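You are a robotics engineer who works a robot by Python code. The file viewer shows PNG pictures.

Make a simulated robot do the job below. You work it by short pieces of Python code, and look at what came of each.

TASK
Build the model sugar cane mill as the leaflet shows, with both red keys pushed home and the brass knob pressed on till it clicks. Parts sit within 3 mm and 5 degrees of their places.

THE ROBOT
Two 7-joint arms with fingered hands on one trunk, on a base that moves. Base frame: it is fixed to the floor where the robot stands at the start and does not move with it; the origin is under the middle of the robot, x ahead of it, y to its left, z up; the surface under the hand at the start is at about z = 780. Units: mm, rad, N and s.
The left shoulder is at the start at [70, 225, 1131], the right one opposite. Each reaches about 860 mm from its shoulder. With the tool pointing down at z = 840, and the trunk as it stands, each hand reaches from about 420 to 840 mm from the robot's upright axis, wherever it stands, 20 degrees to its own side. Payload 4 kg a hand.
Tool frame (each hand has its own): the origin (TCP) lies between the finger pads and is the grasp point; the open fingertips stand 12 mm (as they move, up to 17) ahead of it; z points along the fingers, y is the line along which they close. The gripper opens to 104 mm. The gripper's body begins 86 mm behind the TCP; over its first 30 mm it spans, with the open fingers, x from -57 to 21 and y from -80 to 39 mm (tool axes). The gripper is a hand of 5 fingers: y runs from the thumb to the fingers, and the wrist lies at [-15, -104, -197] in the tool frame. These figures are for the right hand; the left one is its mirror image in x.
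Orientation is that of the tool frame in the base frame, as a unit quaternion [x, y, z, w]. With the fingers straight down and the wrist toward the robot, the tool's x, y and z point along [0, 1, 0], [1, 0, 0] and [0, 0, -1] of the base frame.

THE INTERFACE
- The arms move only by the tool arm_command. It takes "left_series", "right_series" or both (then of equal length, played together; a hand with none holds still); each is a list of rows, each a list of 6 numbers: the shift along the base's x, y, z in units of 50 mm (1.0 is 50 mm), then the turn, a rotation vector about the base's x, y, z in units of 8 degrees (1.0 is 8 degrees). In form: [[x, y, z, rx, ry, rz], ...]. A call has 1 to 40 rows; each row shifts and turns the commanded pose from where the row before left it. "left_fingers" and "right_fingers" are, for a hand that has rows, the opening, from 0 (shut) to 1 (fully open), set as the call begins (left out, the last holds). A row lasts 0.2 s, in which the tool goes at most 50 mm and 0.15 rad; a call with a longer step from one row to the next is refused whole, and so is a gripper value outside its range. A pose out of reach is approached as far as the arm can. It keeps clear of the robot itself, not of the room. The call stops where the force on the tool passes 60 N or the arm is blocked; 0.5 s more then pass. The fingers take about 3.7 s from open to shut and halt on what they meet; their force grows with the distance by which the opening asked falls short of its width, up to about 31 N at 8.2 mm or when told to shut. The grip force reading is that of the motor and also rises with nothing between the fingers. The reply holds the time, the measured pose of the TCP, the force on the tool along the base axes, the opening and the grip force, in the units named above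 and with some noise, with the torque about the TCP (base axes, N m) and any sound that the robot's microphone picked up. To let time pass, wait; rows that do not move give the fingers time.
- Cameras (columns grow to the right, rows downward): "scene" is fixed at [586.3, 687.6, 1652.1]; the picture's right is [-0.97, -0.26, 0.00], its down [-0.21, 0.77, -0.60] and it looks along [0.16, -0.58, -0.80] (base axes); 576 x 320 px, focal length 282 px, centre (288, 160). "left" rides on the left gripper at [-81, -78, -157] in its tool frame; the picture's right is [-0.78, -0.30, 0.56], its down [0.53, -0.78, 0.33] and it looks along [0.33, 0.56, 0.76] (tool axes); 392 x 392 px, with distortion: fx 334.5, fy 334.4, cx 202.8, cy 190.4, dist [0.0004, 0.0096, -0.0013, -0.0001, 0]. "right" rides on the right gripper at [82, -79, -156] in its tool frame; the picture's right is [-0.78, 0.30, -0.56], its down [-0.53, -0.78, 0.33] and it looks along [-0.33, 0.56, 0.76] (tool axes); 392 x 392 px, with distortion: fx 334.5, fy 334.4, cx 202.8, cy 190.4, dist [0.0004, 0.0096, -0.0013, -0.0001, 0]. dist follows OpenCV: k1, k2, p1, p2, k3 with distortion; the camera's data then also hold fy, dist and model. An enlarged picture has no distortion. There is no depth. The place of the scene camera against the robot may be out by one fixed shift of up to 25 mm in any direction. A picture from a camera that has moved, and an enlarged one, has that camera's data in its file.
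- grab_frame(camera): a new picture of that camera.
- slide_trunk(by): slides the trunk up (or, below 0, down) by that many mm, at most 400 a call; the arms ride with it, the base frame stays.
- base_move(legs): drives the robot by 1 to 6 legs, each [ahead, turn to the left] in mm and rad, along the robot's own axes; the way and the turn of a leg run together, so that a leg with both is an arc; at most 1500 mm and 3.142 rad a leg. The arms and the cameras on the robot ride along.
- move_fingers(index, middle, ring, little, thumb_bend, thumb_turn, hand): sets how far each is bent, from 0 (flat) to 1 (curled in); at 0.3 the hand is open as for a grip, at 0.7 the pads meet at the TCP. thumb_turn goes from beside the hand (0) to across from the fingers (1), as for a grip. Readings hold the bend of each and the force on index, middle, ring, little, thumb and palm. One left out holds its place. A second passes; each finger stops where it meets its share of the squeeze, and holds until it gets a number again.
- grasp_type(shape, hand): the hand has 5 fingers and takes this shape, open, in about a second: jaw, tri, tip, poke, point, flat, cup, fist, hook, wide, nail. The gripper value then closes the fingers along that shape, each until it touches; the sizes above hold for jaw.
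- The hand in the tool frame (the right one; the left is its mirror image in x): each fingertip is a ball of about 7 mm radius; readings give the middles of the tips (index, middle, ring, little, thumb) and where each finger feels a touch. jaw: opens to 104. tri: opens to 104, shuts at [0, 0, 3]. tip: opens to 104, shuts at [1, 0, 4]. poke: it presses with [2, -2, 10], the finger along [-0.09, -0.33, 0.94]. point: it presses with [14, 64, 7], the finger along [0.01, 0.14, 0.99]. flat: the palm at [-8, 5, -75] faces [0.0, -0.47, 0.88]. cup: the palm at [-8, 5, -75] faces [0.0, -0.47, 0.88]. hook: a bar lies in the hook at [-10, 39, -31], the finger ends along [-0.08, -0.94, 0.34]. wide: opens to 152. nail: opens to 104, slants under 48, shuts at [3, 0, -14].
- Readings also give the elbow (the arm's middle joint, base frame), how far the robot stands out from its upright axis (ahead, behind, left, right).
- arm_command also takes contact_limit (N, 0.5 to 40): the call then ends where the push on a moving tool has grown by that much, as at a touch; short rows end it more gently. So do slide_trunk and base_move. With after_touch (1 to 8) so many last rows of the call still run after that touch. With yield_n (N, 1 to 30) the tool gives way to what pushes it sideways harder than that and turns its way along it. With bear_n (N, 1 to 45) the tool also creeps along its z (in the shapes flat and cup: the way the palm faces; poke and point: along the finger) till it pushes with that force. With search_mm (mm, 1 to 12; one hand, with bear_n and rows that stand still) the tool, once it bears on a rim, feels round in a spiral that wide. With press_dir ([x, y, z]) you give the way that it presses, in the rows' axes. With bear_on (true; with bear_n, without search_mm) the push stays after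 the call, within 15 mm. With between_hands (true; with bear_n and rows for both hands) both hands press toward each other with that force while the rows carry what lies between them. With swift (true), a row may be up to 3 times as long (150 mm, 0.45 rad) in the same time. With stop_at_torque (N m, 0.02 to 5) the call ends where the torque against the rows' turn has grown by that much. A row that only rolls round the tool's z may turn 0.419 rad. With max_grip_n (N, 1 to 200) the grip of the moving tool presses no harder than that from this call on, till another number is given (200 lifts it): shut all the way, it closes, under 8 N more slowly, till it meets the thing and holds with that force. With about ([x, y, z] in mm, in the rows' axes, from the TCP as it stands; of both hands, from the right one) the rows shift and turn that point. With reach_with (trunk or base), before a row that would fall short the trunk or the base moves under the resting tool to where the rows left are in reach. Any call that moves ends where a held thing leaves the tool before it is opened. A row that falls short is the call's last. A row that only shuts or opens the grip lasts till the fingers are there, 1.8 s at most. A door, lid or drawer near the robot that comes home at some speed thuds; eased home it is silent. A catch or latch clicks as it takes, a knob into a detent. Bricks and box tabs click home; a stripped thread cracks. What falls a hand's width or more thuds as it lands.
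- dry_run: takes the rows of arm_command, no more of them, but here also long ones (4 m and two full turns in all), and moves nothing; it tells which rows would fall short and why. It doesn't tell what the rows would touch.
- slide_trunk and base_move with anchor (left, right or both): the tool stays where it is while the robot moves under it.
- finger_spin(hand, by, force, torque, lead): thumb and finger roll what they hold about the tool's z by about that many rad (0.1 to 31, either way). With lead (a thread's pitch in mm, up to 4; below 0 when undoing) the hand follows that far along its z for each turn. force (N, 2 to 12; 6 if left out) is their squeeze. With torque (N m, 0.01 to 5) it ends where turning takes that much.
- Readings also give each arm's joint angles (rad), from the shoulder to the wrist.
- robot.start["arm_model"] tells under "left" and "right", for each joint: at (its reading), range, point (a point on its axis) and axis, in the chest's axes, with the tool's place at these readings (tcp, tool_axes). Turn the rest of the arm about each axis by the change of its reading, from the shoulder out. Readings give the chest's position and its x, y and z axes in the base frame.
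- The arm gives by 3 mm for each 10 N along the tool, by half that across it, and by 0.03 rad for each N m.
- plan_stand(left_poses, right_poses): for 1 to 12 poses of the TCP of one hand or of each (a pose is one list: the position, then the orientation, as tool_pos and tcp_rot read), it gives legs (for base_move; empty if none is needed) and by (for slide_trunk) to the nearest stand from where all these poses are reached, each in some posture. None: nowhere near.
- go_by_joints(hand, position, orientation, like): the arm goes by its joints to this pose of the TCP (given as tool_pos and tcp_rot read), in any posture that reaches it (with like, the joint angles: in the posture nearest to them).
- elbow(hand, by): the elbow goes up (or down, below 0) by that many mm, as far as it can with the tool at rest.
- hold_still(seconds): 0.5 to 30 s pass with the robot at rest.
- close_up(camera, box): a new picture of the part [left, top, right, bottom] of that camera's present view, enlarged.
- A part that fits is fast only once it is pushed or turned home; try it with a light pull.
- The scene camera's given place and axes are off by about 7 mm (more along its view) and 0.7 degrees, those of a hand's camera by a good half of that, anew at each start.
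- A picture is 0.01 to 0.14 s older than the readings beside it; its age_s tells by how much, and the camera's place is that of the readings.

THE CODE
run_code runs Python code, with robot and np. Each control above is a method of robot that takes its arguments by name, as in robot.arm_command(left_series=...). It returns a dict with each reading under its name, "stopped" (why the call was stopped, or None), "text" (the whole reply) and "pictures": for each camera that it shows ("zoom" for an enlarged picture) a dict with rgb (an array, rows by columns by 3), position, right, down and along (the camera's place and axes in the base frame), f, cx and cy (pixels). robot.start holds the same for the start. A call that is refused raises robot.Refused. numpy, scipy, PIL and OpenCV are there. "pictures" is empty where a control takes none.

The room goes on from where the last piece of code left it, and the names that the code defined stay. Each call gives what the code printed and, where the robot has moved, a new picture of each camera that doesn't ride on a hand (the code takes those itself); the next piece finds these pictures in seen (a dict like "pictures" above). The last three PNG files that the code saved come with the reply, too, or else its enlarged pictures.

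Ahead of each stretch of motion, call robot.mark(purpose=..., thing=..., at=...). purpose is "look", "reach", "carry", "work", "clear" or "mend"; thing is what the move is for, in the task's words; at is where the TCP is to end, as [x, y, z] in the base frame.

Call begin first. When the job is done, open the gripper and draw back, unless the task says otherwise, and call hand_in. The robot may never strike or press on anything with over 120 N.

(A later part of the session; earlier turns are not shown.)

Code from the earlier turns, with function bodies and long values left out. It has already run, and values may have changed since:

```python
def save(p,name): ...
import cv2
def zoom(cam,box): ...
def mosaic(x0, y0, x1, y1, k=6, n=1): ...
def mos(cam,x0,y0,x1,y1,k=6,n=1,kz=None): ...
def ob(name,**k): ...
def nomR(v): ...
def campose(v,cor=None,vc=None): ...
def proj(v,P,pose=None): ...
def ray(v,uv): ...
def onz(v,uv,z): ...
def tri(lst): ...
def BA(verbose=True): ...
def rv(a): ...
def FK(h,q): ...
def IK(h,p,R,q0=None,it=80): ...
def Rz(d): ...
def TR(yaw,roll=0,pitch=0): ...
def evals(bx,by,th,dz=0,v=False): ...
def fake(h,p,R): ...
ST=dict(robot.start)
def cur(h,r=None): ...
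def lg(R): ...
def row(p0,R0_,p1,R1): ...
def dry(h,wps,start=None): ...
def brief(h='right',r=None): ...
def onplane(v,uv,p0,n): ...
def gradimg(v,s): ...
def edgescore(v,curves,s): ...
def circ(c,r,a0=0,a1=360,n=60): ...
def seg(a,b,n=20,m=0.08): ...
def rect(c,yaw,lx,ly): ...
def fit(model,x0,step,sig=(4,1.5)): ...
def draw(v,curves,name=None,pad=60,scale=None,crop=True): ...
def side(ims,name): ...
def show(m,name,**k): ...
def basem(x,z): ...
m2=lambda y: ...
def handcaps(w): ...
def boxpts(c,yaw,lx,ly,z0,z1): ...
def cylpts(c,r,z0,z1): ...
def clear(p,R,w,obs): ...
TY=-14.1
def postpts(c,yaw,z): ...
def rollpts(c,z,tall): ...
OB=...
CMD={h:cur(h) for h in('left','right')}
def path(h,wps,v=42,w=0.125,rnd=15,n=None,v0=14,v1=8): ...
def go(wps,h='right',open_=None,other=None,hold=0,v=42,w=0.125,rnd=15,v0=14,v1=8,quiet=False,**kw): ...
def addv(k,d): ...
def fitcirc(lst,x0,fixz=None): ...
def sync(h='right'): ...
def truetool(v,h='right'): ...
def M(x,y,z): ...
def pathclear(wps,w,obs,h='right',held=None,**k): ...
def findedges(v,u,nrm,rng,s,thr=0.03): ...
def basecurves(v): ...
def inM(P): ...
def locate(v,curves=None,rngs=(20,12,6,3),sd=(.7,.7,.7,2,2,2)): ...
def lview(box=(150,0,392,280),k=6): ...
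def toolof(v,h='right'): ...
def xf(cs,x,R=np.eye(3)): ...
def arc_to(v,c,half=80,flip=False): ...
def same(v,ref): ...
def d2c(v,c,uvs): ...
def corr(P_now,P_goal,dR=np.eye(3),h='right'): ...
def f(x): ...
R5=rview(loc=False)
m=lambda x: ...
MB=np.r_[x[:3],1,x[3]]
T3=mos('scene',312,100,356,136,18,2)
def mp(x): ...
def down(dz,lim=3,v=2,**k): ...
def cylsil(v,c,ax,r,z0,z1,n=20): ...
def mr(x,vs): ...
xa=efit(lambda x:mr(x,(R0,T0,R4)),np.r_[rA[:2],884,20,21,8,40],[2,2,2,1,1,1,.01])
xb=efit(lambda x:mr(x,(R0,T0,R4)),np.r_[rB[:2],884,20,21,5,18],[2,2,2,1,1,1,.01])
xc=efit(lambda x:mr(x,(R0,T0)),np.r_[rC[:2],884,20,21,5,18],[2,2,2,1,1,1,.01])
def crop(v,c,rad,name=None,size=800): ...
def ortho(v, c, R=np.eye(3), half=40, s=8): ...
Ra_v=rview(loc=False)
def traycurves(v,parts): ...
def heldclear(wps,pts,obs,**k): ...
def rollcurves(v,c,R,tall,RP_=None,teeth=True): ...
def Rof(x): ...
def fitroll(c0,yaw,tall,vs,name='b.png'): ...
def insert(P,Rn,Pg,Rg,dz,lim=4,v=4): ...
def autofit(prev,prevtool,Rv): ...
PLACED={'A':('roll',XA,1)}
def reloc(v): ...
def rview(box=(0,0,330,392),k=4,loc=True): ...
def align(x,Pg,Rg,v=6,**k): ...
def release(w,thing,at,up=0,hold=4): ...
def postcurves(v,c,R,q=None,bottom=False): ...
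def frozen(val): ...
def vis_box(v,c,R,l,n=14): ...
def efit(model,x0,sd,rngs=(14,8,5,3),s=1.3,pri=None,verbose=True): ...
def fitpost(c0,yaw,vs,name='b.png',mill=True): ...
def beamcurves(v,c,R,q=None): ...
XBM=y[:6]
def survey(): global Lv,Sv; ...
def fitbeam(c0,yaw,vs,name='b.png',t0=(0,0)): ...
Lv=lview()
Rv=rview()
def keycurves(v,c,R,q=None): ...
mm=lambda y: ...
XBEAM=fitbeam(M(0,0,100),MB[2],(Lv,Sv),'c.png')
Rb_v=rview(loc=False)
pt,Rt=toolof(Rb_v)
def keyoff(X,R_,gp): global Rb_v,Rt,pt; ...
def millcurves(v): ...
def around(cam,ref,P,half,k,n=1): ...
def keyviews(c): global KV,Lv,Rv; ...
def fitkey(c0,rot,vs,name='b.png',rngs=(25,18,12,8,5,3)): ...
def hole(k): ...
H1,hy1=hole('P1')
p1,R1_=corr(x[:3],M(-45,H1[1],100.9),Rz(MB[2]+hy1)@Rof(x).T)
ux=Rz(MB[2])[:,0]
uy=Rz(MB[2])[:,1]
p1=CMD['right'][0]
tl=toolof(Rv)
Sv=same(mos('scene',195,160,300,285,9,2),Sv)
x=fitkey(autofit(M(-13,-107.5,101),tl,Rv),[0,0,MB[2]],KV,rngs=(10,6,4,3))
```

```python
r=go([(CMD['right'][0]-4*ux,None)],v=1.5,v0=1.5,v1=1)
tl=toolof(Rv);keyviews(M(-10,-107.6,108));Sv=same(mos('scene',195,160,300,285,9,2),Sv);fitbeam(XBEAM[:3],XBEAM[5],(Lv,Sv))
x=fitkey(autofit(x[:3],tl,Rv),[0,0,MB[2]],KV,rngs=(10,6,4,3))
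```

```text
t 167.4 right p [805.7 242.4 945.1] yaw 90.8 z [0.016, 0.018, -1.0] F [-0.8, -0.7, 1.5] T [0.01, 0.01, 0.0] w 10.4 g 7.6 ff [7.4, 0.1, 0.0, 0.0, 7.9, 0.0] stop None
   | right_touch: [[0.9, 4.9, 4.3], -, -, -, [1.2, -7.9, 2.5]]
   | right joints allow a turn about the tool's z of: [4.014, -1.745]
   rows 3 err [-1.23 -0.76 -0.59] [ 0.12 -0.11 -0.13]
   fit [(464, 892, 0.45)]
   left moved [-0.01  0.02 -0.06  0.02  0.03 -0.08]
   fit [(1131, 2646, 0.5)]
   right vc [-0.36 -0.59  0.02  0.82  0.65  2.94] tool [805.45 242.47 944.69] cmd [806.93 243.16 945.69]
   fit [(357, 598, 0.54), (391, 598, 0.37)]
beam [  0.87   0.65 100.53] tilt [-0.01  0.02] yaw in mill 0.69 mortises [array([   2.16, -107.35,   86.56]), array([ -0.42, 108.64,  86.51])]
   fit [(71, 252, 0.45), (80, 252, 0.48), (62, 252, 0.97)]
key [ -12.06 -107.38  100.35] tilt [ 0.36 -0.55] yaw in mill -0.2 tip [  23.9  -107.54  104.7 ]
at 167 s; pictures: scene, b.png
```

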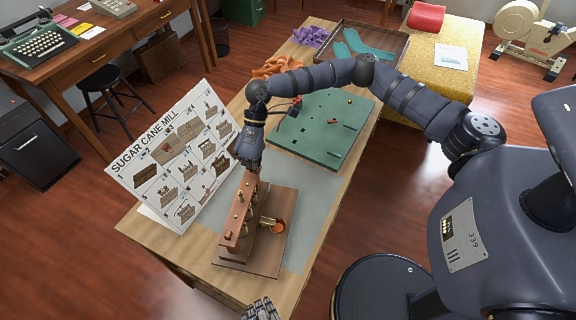

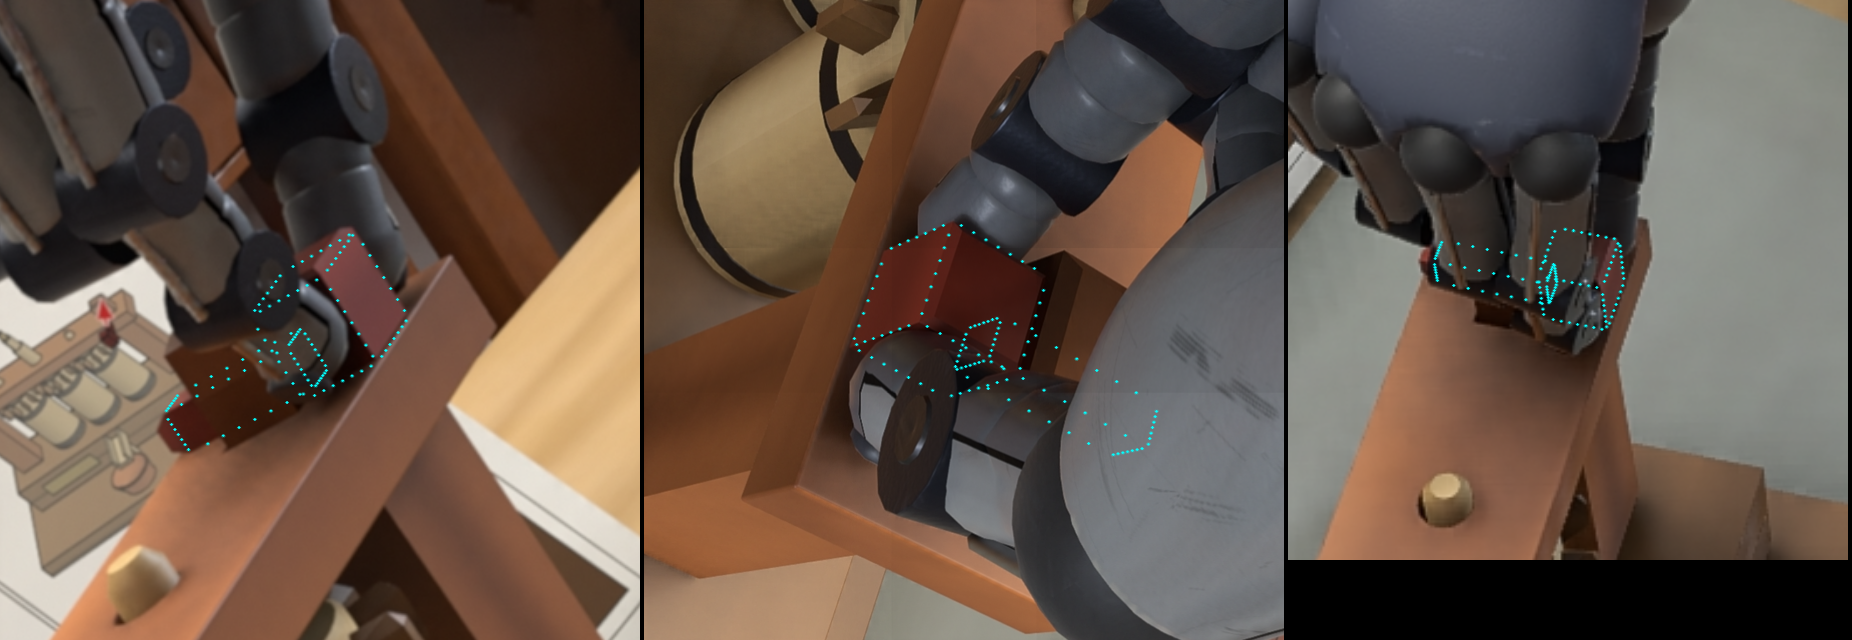

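```python
Rside=lambda a:Rz(a)@rv([-np.pi/2,0,0])
mm=lambda y:[(v,keycurves(v,y[:3],Rside(y[3]))) for v in (R5,Ra_v,T3)]
y=efit(mm,[638,-140.5,807.3,205],[2,2,.7,4],rngs=(20,14,10,6,4,3));print(y);XK2=y;show(mm(y),'c.png',pad=40)
Rk=TR(XK2[3]+90-360);dk=Rk[:,1]
PIDX=np.array([1.2,32,5.5])
ball0=np.r_[XK2[:2],811.3]+dk*(15.8+7+4)+Rz(XK2[3])@[3,0,0];tg=ball0-Rk@PIDX;p0=CMD['right'][0]
wp=[(p0+[-14,0,32],CMD['right'][1]),([700,70,945],TR(10)),(tg+[0,10,70],Rk),(tg+[0,0,22],Rk)]
OB['mK1']=boxpts(M(-14,-107.5,0),MB[2],14,13,931,947)
print(pathclear(wp,26,OB,rnd=10));t=dry('right',wp+[(tg,Rk)]);print(t[0][:100]);assert t[0].startswith('every')
robot.mark(purpose='clear',thing='first red key',at=[float(a) for a in wp[0][0]])
go([(p0-1.2*ux+[0,0,.6],None)],open_=26,hold=3,quiet=True)
robot.mark(purpose='mend',thing='second red key, lying on its side',at=[float(a) for a in tg])
r=go(wp,open_=50,rnd=10,v0=6,v1=4);print(ST['right_fingertips'])
keyoff(XK2,Rside(XK2[3]),ball0);Sk=mos('scene',308,100,348,135,18,3)
side([draw(Rb_v,keycurves(Rb_v,XK2[:3],Rside(XK2[3])),crop=False,scale=.6),Sk['rgb']],'a.png')
survey();XBEAM=fitbeam(M(0,0,100),MB[2],(Lv,Sv));c=M(0,-107.5,108)
XKA=fitkey(M(-14,-107.5,101),[0,0,MB[2]],(around('left',Lv,c,32,10,2),around('scene',Sv,c,20,14,3)),rngs=(14,8,5,3))
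```

```text
fit [(94, 224, 0.37), (94, 252, 0.41), (107, 252, 1.13)]
[ 637.75 -140.39  806.65  205.2 ]
{'mB': 24.5, 'mP1': 2.6, 'mBeam': 11.9, 'mK1': 2.2}
every row is in reach
right fingertips at the last pose, as now bent (base frame): [[637.0, -147.0, 
t 174.7 right p [ 631.3 -138.7  837.6] yaw -64.7 z [0.001, -0.004, -1.0] F [-0.4, 1.1, 0.1] T [-0.03, -0.02, 0.03] w 49.1 g 0.0 ff [0.0, 0.0, 0.1, 0.0, 0.0, 0.0] stop None
   | right joints allow a turn about the tool's z of: [1.571, -4.189]
   rows 28 err [-0.43 -1.22 -1.2 ] [-0.22 -0.05  0.09]
[[0.2, 31.1, 4.1], [-8.2, -3.8, -47.7], [-24.5, -7.0, -54.6], [-36.1, -8.0, -62.2], [-0.2, -33.2, 2.9]]
   fit [(162, 252, 0.51)]
[-0.12 -0.29  1.64  0.99 -0.13 -0.62]
[ 631.67 -140.53  837.05] [ 631.73 -137.48  838.8 ] [ 2.52 29.15 25.88]
   fit [(450, 892, 0.5)]
   left moved [ 0.   -0.04  0.11 -0.05 -0.12  0.26]
   fit [(458, 892, 0.34)]
scene [ 0.05 -0.02 -0.53 -0.03  0.07 -0.01]
A   fit [(135, 260, 0.46), (88, 260, 0.46)]
   fit [(192, 372, 0.57), (129, 372, 0.47)]
roller [ 0.16 -0.09  1.1 ] tilt [-0.16  0.07] yaw in mill 30.9 tip [  0.13  -0.14 -16.9 ]
B   fit [(108, 260, 0.55), (61, 260, 0.64)]
   fit [(170, 372, 0.47), (100, 372, 0.61)]
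roller [  0.39 -51.74   1.16] tilt [-0.02  0.1 ] yaw in mill -16.3 tip [  0.36 -51.75 -16.84]
C   fit [(161, 260, 0.36), (81, 260, 0.29)]
   fit [(226, 372, 0.42), (120, 372, 0.39)]
roller [ 0.02 52.27  1.11] tilt [-0.08  0.1 ] yaw in mill 46.1 tip [ -0.02  52.24 -16.89]
P1   fit [(138, 338, 0.26), (127, 338, 0.34)]
post [   0.09 -107.13    1.19] tilt [0.17 0.12] yaw in mill 0.2 tip [   0.06 -107.07  -16.81]
P2   fit [(165, 338, 0.45), (175, 338, 0.33)]
post [ -0.02 108.14   1.13] tilt [-0.03  0.1 ] yaw in mill -0.7 tip [ -0.05 108.14 -16.87]
   fit [(360, 598, 0.53), (405, 598, 0.4)]
beam [  0.2    0.54 100.43] tilt [0.07 0.14] yaw in mill 0.38 mortises [array([   0.88, -107.44,   86.29]), array([ -0.55, 108.55,  86.58])]
   fit [(109, 252, 0.47), (113, 252, 0.79)]
key [ -13.99 -107.83  100.77] tilt [-0.32  0.12] yaw in mill -0.0 tip [  22.02 -107.82  104.68]
at 175 s; pictures: scene, c.png, a.png, b.png
```

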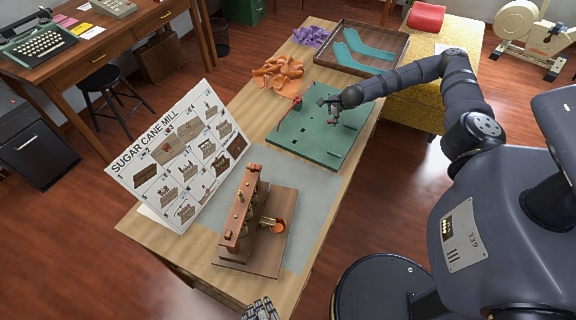

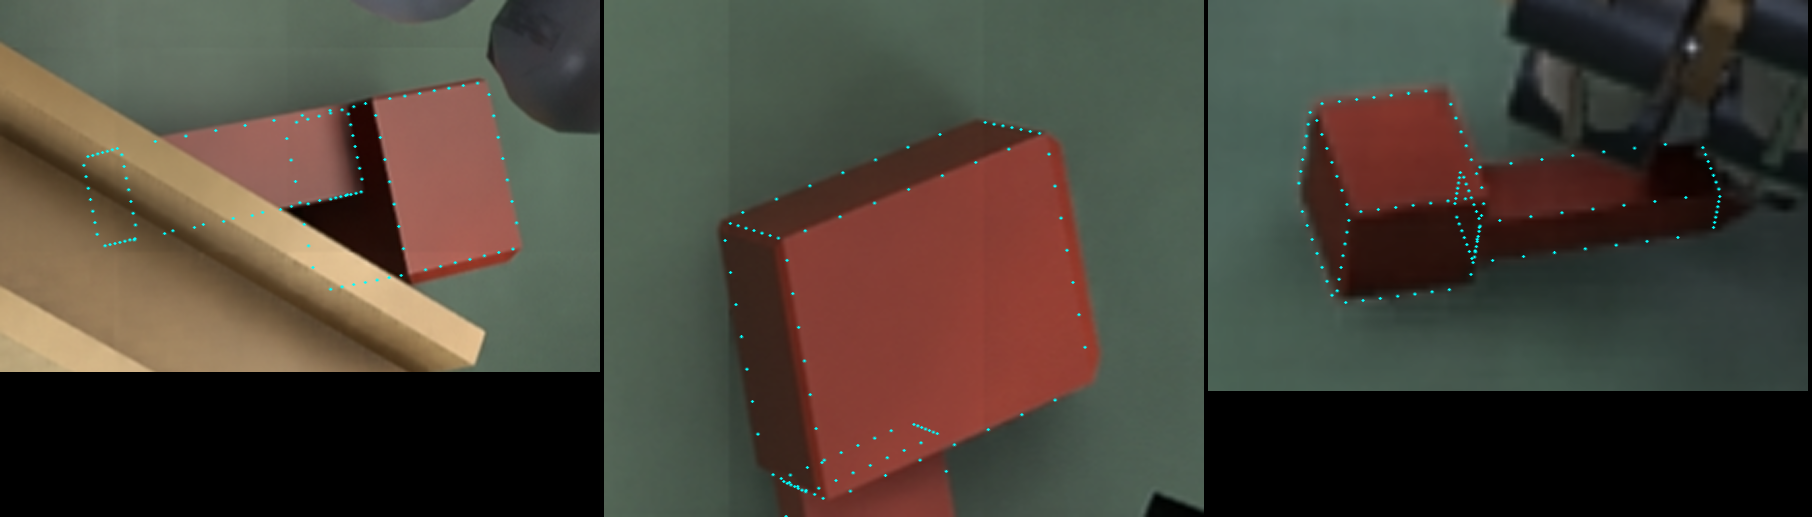

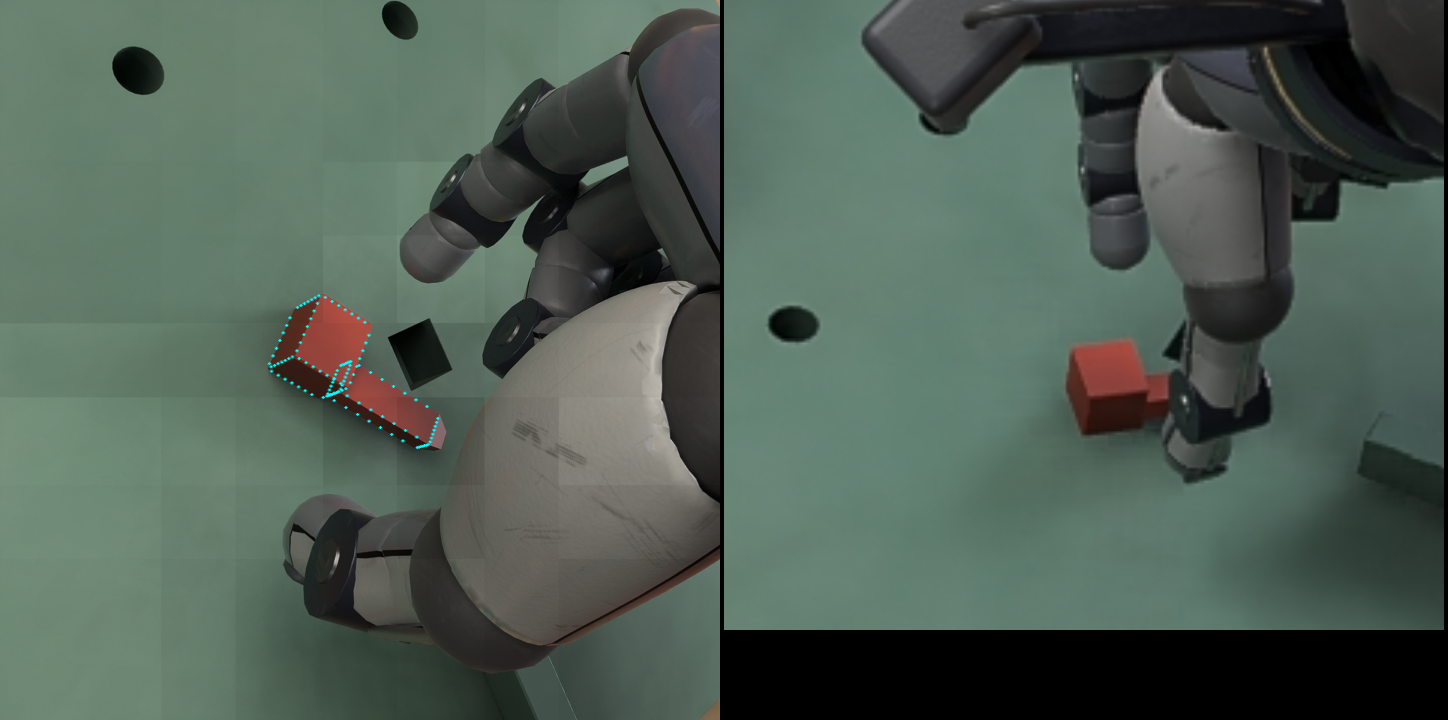

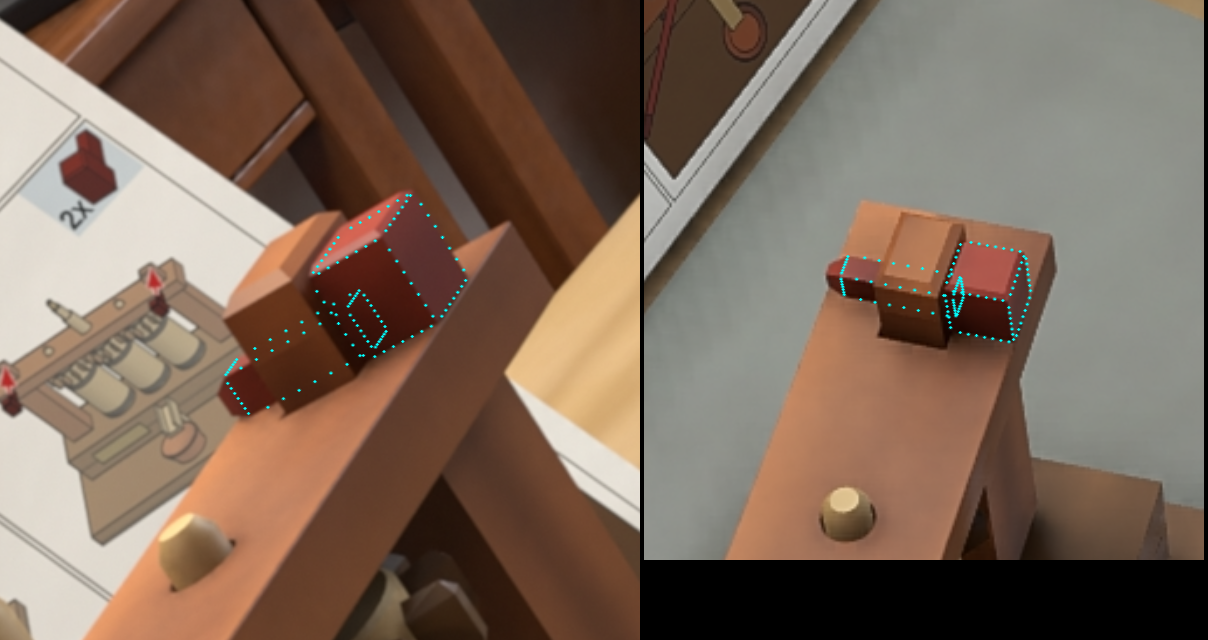

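```python
q0=CMD['right'][0]+(ball0-(pt+Rt@[0.7,31.3,5.5]))-[0,0,0.5]
def st(a,h):return q0-dk*(a+26.8)+[0,0,h-10.4]
r=go([(q0+[0,0,8],None),(q0,None),(st(-23.3,10.4),None),(st(-19.5,14.5),None),(st(-15.5,17.5),None),(st(-10,20),None),(st(-3,22.5),None),(st(1,25.5),None)],v=3.2,v0=3,v1=3,rnd=.8)
Rb_v=rview((60,120,300,360),5,loc=False);Sk=mos('scene',308,100,348,135,18,3)
side([cv2.resize(Rb_v['rgb'],None,fx=.6,fy=.6),Sk['rgb']],'a.png')
```

```text
t 178.3 right p [ 619.3 -110.5  831.9] yaw -64.7 z [0.003, -0.005, -1.0] F [-0.2, -0.2, 0.5] T [-0.01, -0.05, 0.03] w 49.1 g 0.0 ff [0.1, 0.1, 0.1, 0.0, 0.1, 0.1] stop None
   | right joints allow a turn about the tool's z of: [1.396, -4.363]
   rows 17 err [-1.33 -0.8  -1.11] [-0.31 -0.19  0.09]
at 178 s; pictures: scene, a.png
```

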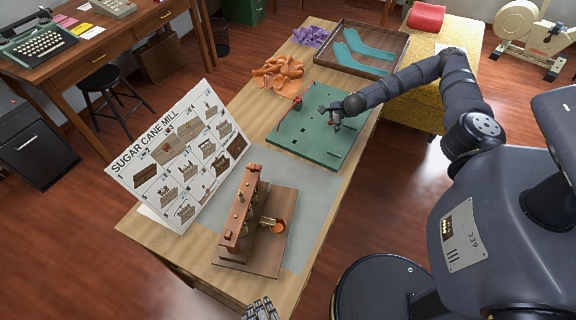

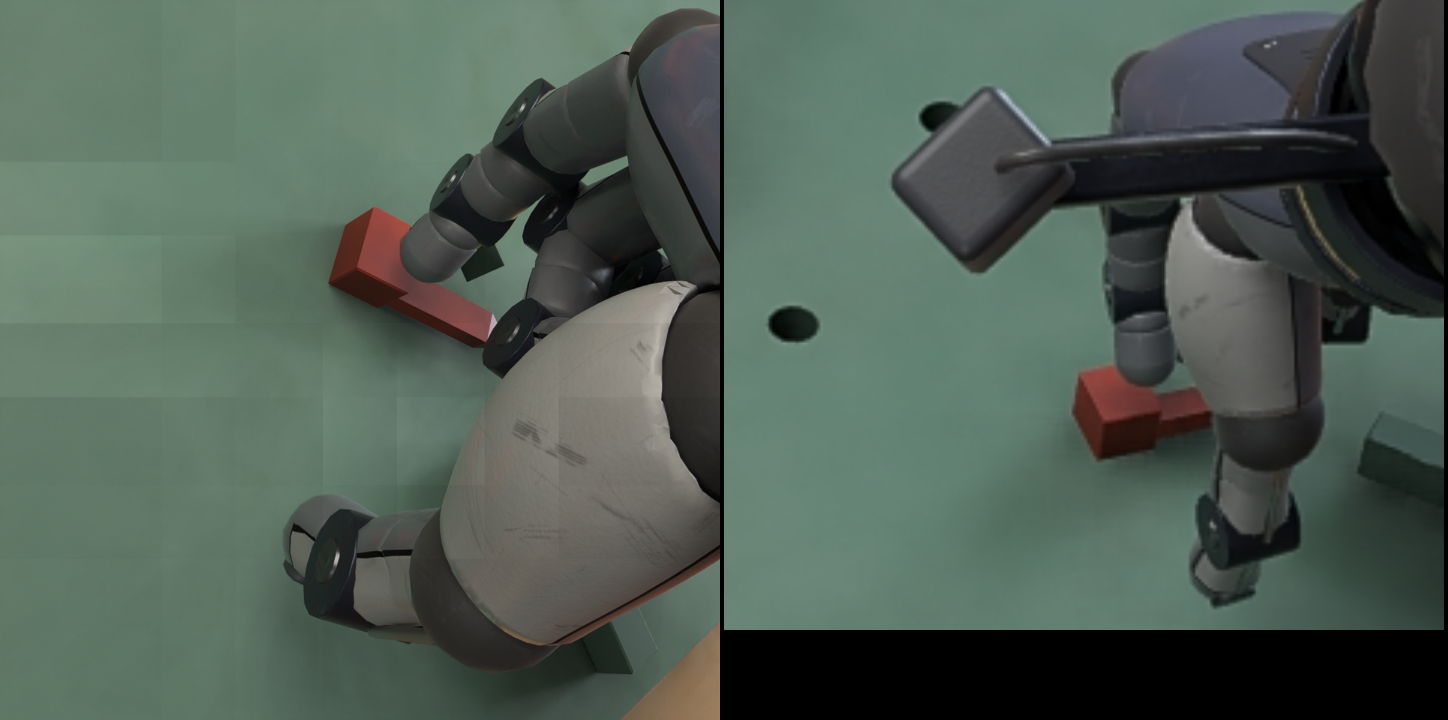

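```python
TH=[np.r_[a[:2],800.4] for a in(xa,xb,xc)]
mm=lambda y:[(v,keycurves(v,y[:3],Rside(y[3]))) for v in (Rb_v,Sk)]
c=onz(Sk,(1127-724,454),800.4);print(c)
y=efit(mm,[c[0],c[1],806.7,209],[3,3,.5,4],rngs=(25,18,12,8,5,3));print(y);XK2=y;show(mm(y),'c.png',pad=40)
Rr=Rside(XK2[3]);mid=XK2[:3]+Rr@[14.5,0,4.2];ps=XK2[3]-180
PB=np.array([0.3,-0.8,7.0]);Rg=TR(ps,30);tg=np.r_[mid[:2],808.6]-Rg@PB
OB['rail1']=boxpts(XBM[:3]+Rz(TY)@[0,-60,0],TY,56,10,800,812);OB['rail2']=boxpts(XBM[:3]+Rz(TY)@[0,95,0],TY,56,10,800,812)
Re=TR(95,-50);te=np.array([655,-120,809.5])-Re@PB
p0=CMD['right'][0]
wp=[(p0+[0,0,22],CMD['right'][1]),(tg+[0,0,40],Rg),(tg+[0,0,20],Rg)]
print(pathclear(wp+[(tg,Rg)],56,OB),clear(te,Re,56,OB))
for p_,R_ in((tg,Rg),(te,Re)):print(sorted([round(min((p_+R_@a)[2],(p_+R_@b)[2])-r_,1) for a,b,r_ in handcaps(56)[:3]+handcaps(56)[6:]])[:8])
print(dry('right',wp+[(tg,Rg),(tg+[0,0,20],Rg),(te+[0,0,15],Re),(te,Re)]))
```

```text
[ 633.16 -134.87  800.4 ]
   fit [(157, 252, 0.43), (75, 252, 1.19)]
[ 633.53 -134.22  806.89  211.28]
{'rail1': 22.4} {}
[np.float64(801.2), np.float64(806.4), np.float64(813.0), np.float64(815.9), np.float64(815.9), np.float64(816.2), np.float64(817.1), np.float64(818.4)]
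[np.float64(796.5), np.float64(802.0), np.float64(803.4), np.float64(810.3), np.float64(817.6), np.float64(820.7), np.float64(824.1), np.float64(841.2)]
('every row is in reach\nright fingertips at the last pose, as now bent (base frame): [[651.0, -88.0, 813.0], [619.0, -127.0, 852.0], [625.0, -130.0, 870.0], [626.0, -130.0, 883.0], [655.0, -153.0, 813.0]]', 13)
at 178 s; pictures: scene, c.png
```

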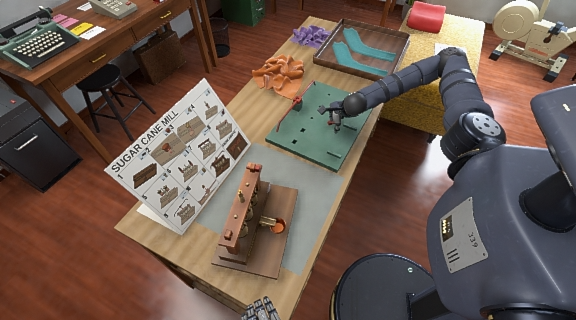

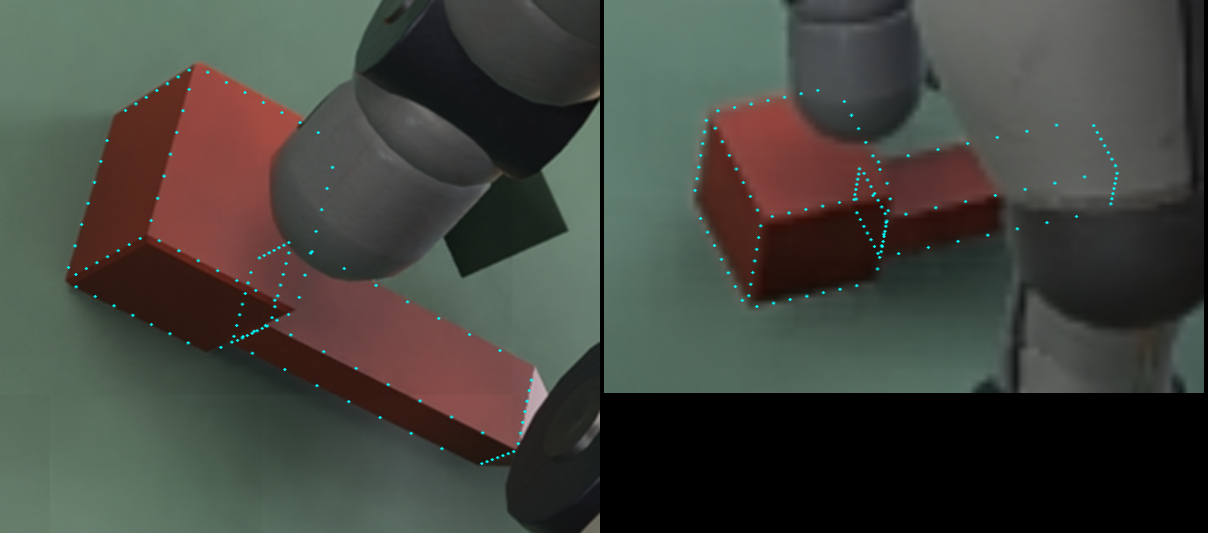

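```python
robot.mark(purpose='mend',thing='second red key, lying on its side',at=[float(a) for a in tg])
wp=[(p0+[0,0,14],CMD['right'][1]),(tg+[0,0,34],Rg),(tg+[0,0,12],Rg)]
r=go(wp,open_=58,rnd=8,v0=8,v1=3);print(ST['right_fingertips'])
gp=np.r_[mid[:2],808.6];off=keyoff(XK2,Rr,gp);Sk=mos('scene',308,100,348,135,18,3)
def balls(pt,Rt):
    F=np.array(ST['right_fingertips'])[[0,4]];F[:,0]=[.7,0];F[:,2]=[7.5,6.3];return pt+F@Rt.T
def ballc(v,c,r=7):
    R=campose(v)[1];return c+circ([0,0,0],r)@R.T
print(balls(pt,Rt))
side([draw(v,keycurves(v,XK2[:3],Rr)+[ballc(v,c) for c in balls(pt,Rt)],crop=False,scale=s) for v,s in((Rb_v,.7),(Sk,1))],'a.png')
```

```text
t 182.5 right p [ 626.9 -150.3  827.1] yaw 30.8 z [-0.253, 0.43, -0.866] F [0.0, 0.0, -0.4] T [0.0, 0.0, 0.05] w 55.8 g 0.0 ff [0.0, 0.0, 0.0, 0.0, 0.0, 0.1] stop None
   | right joints allow a turn about the tool's z of: [3.491, -0.175]
   rows 19 err [ 0.95 -2.16  0.59] [ 0.06 -0.17 -0.51]
[[-0.3, 36.0, 3.7], [-8.2, -3.8, -47.7], [-24.5, -7.0, -54.6], [-36.1, -8.0, -62.2], [0.0, -37.0, 3.2]]
   fit [(163, 252, 0.84)]
[-0.66 -0.55  1.97  0.12  0.05 -0.2 ]
[ 627.09 -150.07  825.6 ] [ 625.95 -148.14  826.51] [-3.28 -0.86 17.72]
[[ 655.78 -127.87  819.56]
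 [ 593.73 -166.34  820.03]]
at 183 s; pictures: scene, a.png
```

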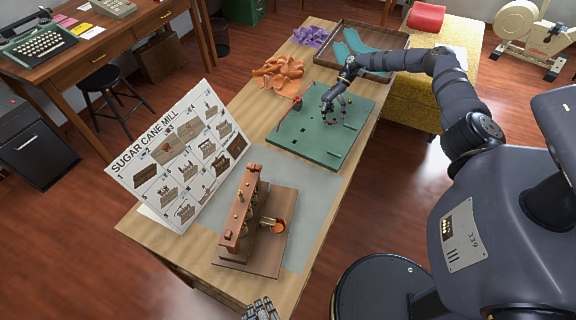

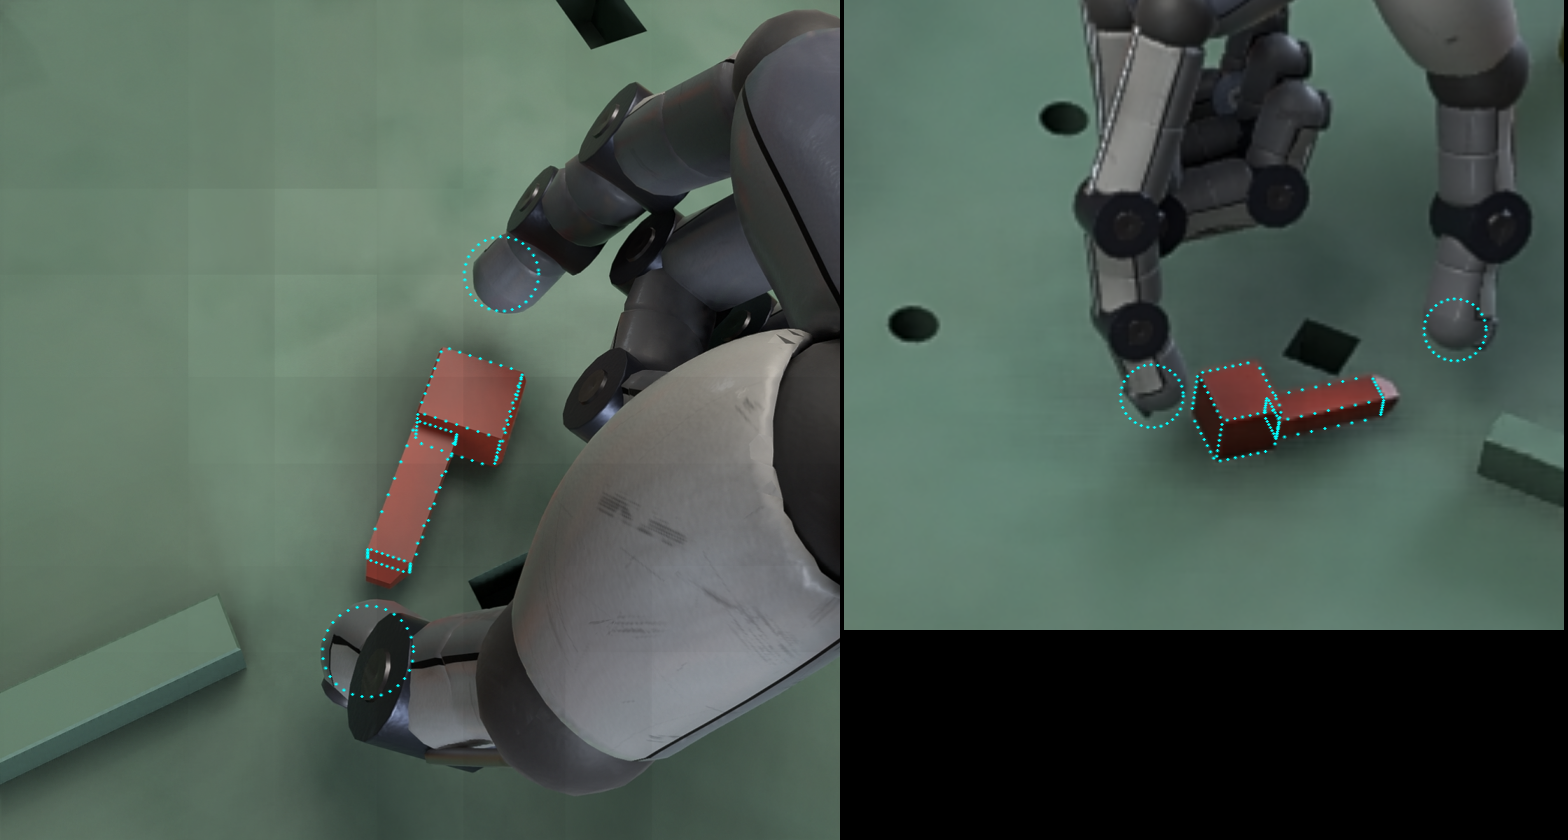

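```python
bi=tri([(Rb_v,np.array([506,278])/.7),(Sk,(312,389))]);bt=tri([(Rb_v,np.array([370,650])/.7),(Sk,(611,320))])
print([(Rr.T@(b_-XK2[:3]),b_[2],Rt.T@(b_-pt)) for b_ in(bi,bt)])
e=gp-(bi+bt)/2;print(e)
p1=CMD['right'][0]+e*[1,1,0]
r=go([(p1-[0,0,4],None),(p1-[0,0,14.5],None)],v=2.5,v0=2.5,v1=1,rnd=1,contact_limit=1.8,open_=52,hold=2)
if r['stopped']:CMD['right']=(np.r_[p1[:2],cur('right')[0][2]],Rg)
off=keyoff(XK2,Rr,gp);Sk=mos('scene',308,100,348,135,18,3);print(balls(pt,Rt))
side([draw(v,keycurves(v,XK2[:3],Rr),crop=False,scale=s) for v,s in((Rb_v,.8),(Sk,1))],'a.png')
```

```text
[(array([-21.13, -13.59,   7.2 ]), np.float64(820.47738642305), array([ 0.22, 34.82,  6.16])), (array([ 50.76, -15.55,   7.35]), np.float64(822.4430759750995), array([  0.71, -37.05,   3.92]))]
[ -1.33   2.79 -12.86]
t 184.6 right p [ 625.5 -146.6  812.8] yaw 31.4 z [-0.257, 0.426, -0.867] F [-0.7, 0.9, -0.8] T [0.0, 0.02, -0.03] w 51.0 g 0.0 ff [0.0, 0.0, 0.0, 0.1, 0.6, 0.0] stop stopped in row 8 (right hand): the force on the tool changed by as much as was asked; the commanded pose now lies on the row's line, as far along as the tool got
   | right_touch: [-, -, -, -, [-5.2, -35.9, 11.0]]
   | right joints allow a turn about the tool's z of: [3.491, -0.175]
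   | stopped in row 8 (right hand): the force on the tool changed by as much as was asked; the commanded pose now lies on the row's line, as far along as the tool got
   rows 7 err [ 0.87 -1.25  0.79] [-0.08 -0.2   0.09]
   fit [(176, 252, 0.52)]
[-0.07 -0.53  0.96  0.04  0.62  0.57]
[ 625.35 -146.34  812.53] [ 624.63 -145.35  812.8 ] [-0.3  -1.23  4.35]
[[ 651.21 -125.53  806.41]
 [ 594.59 -161.37  807.02]]
at 185 s; pictures: scene, a.png
```

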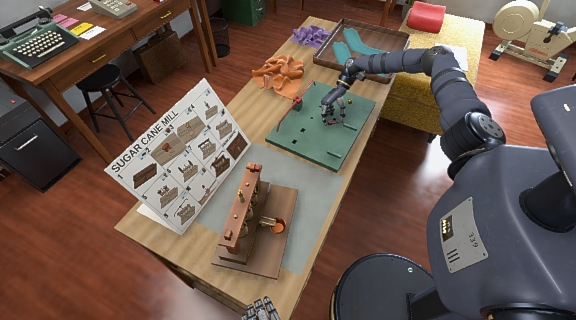

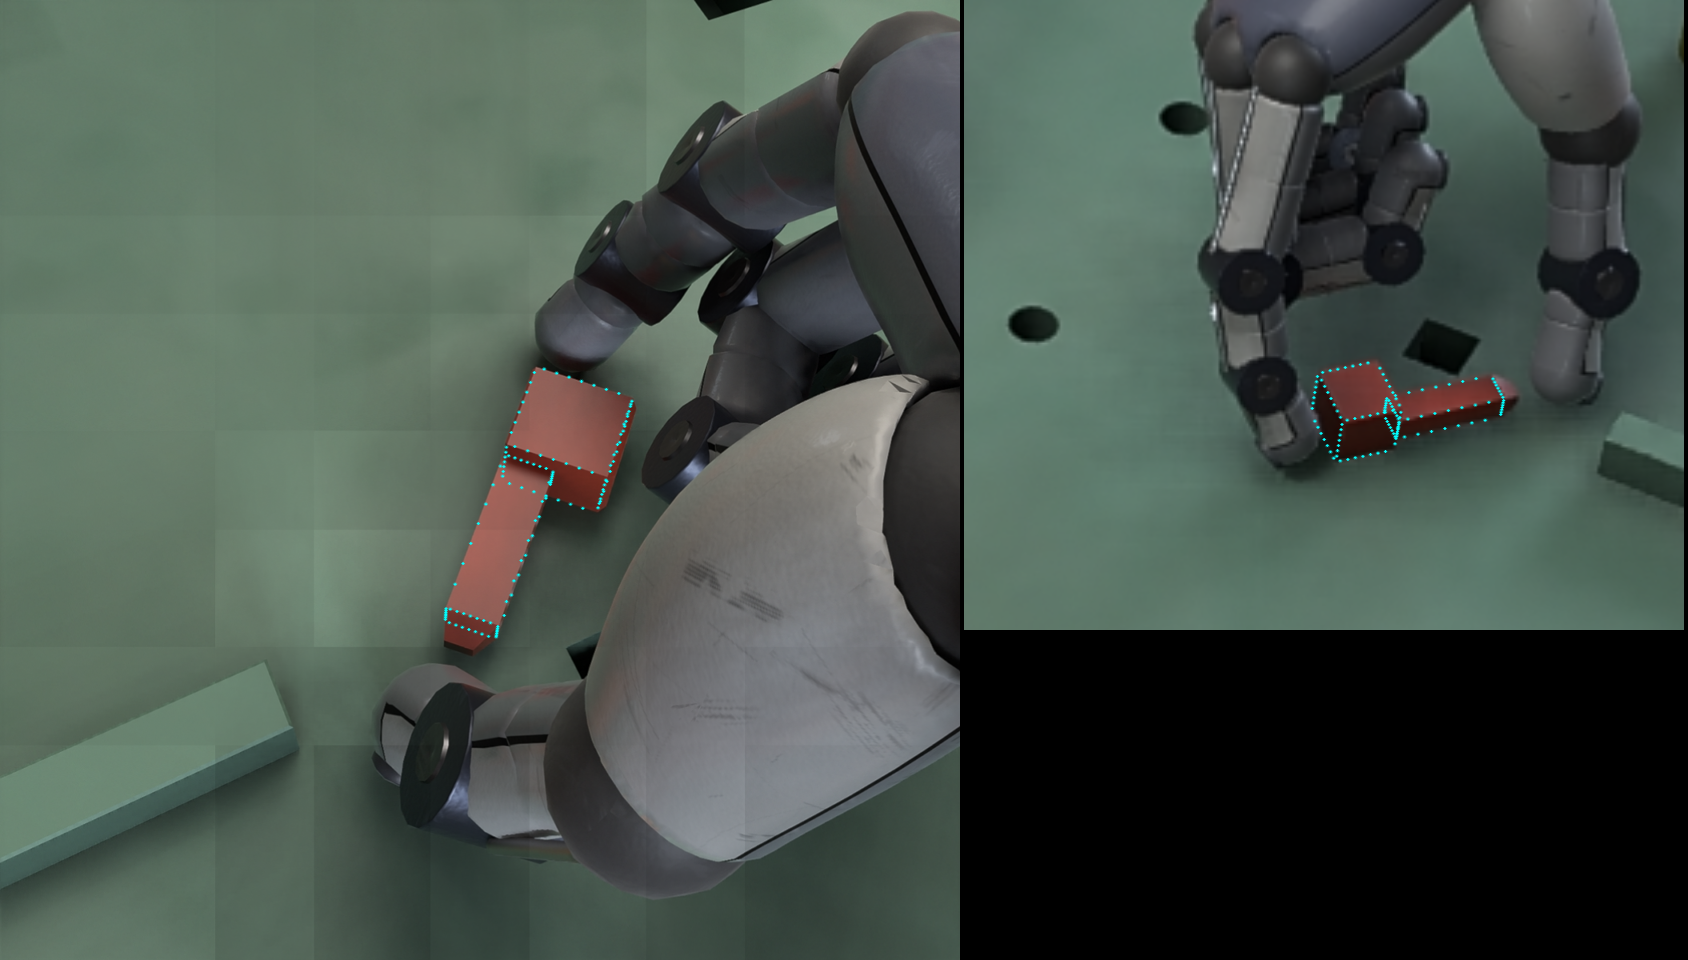

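```python
bi=tri([(Rb_v,np.array([574,333])/.8),(Sk,(323,436))]);bt=tri([(Rb_v,np.array([430,718])/.8),(Sk,(600,375))])
kk=[Rr.T@(b_-XK2[:3]) for b_ in(bi,bt)];print(kk)
assert abs(kk[1][2]-4)<1.5
r=go([(CMD['right'][0],None)],open_=37,max_grip_n=3.5,hold=2);print(ST['right_fingertips'])
G=same(mos('right',60,120,300,360,5),Rb_v);Sk=mos('scene',308,100,348,135,18,3)
side([draw(v,keycurves(v,XK2[:3],Rr),crop=False,scale=s) for v,s in((G,.6),(Sk,1))],'a.png')
```

```text
[array([-18.23,  -1.38,   3.35]), array([47.7 , -3.49,  3.01])]
t 185.9 right p [ 625.7 -146.6  813. ] yaw 31.4 z [-0.257, 0.426, -0.867] F [1.0, -0.1, 1.6] T [-0.02, 0.02, -0.03] w 36.7 g 2.5 ff [1.7, 0.1, 0.0, 0.0, 1.6, 0.1] stop None
   | right_mean force: [-0.33, -0.13, 1.15]
   | right_touch: [[-0.5, 17.8, 3.9], -, -, -, [-1.7, -21.6, 7.3]]
   | right joints allow a turn about the tool's z of: [3.491, -0.175]
   rows 1 err [ 1.07 -1.25  0.2 ] [-0.08 -0.2   0.09]
[[0.7, 22.4, 3.9], [-8.4, -3.9, -52.5], [-24.8, -5.6, -60.1], [-35.7, -6.8, -66.2], [0.7, -26.9, 2.6]]
at 186 s; pictures: scene, a.png
```

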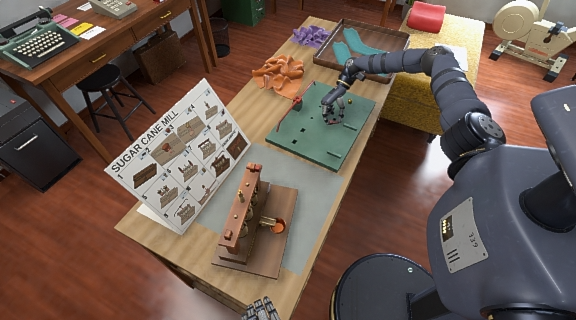

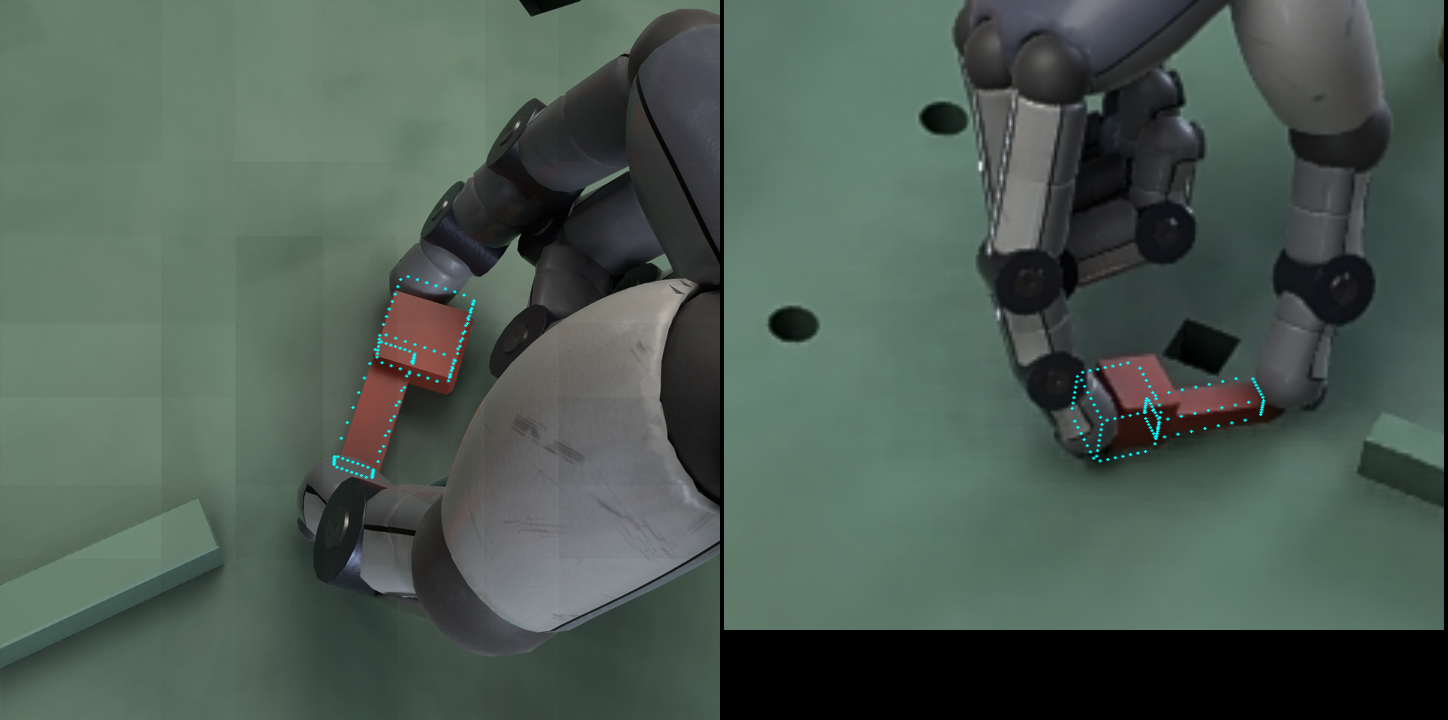

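```python
zk=Rr[:,2]
r=go([(CMD['right'][0],None)],open_=50,quiet=True)
r=go([(CMD['right'][0]+zk*11+[0,0,0.8],None)],v=5,v0=3,v1=2)
Rb_v=rview((60,120,300,360),5,loc=False);Sk=mos('scene',308,100,348,135,18,3)
def fitside(X,Rf,sdz=.4):
    def mm(y):
        Rb_v['vc']=y[4:];return [(v,keycurves(v,y[:3],Rf(y[3]))) for v in (Rb_v,Sk)]
    y=efit(mm,np.r_[X,np.zeros(6)],[3,3,sdz,4,.6,.6,.6,1,1,1],rngs=(28,20,12,8,5,3));print(y)
    side([draw(v,c,crop=False,scale=s) for (v,c),s in zip(mm(y),(.8,1))],'a.png');return y[:4]
XK2=fitside(XK2+np.r_[Rr[:,0]*3,0],Rside)
```

```text
t 188.1 right p [ 629.2 -155.8  814.6] yaw 31.4 z [-0.26, 0.425, -0.867] F [0.2, 0.1, 1.5] T [0.0, 0.03, 0.02] w 51.5 g 0.0 ff [0.1, 0.0, 0.1, 0.1, 0.9, 0.0] stop None
   | right_touch: [-, -, -, -, [-6.4, -36.8, 11.1]]
   | right joints allow a turn about the tool's z of: [3.316, 0.0]
   rows 3 err [-1.14 -1.05  1.  ] [-0.12 -0.04  0.13]
   fit [(150, 252, 0.42), (128, 252, 0.78)]
[ 631.5  -135.68  806.77  212.96    0.43   -0.76    0.82    0.38    0.28    0.11]
at 188 s; pictures: scene, a.png
```

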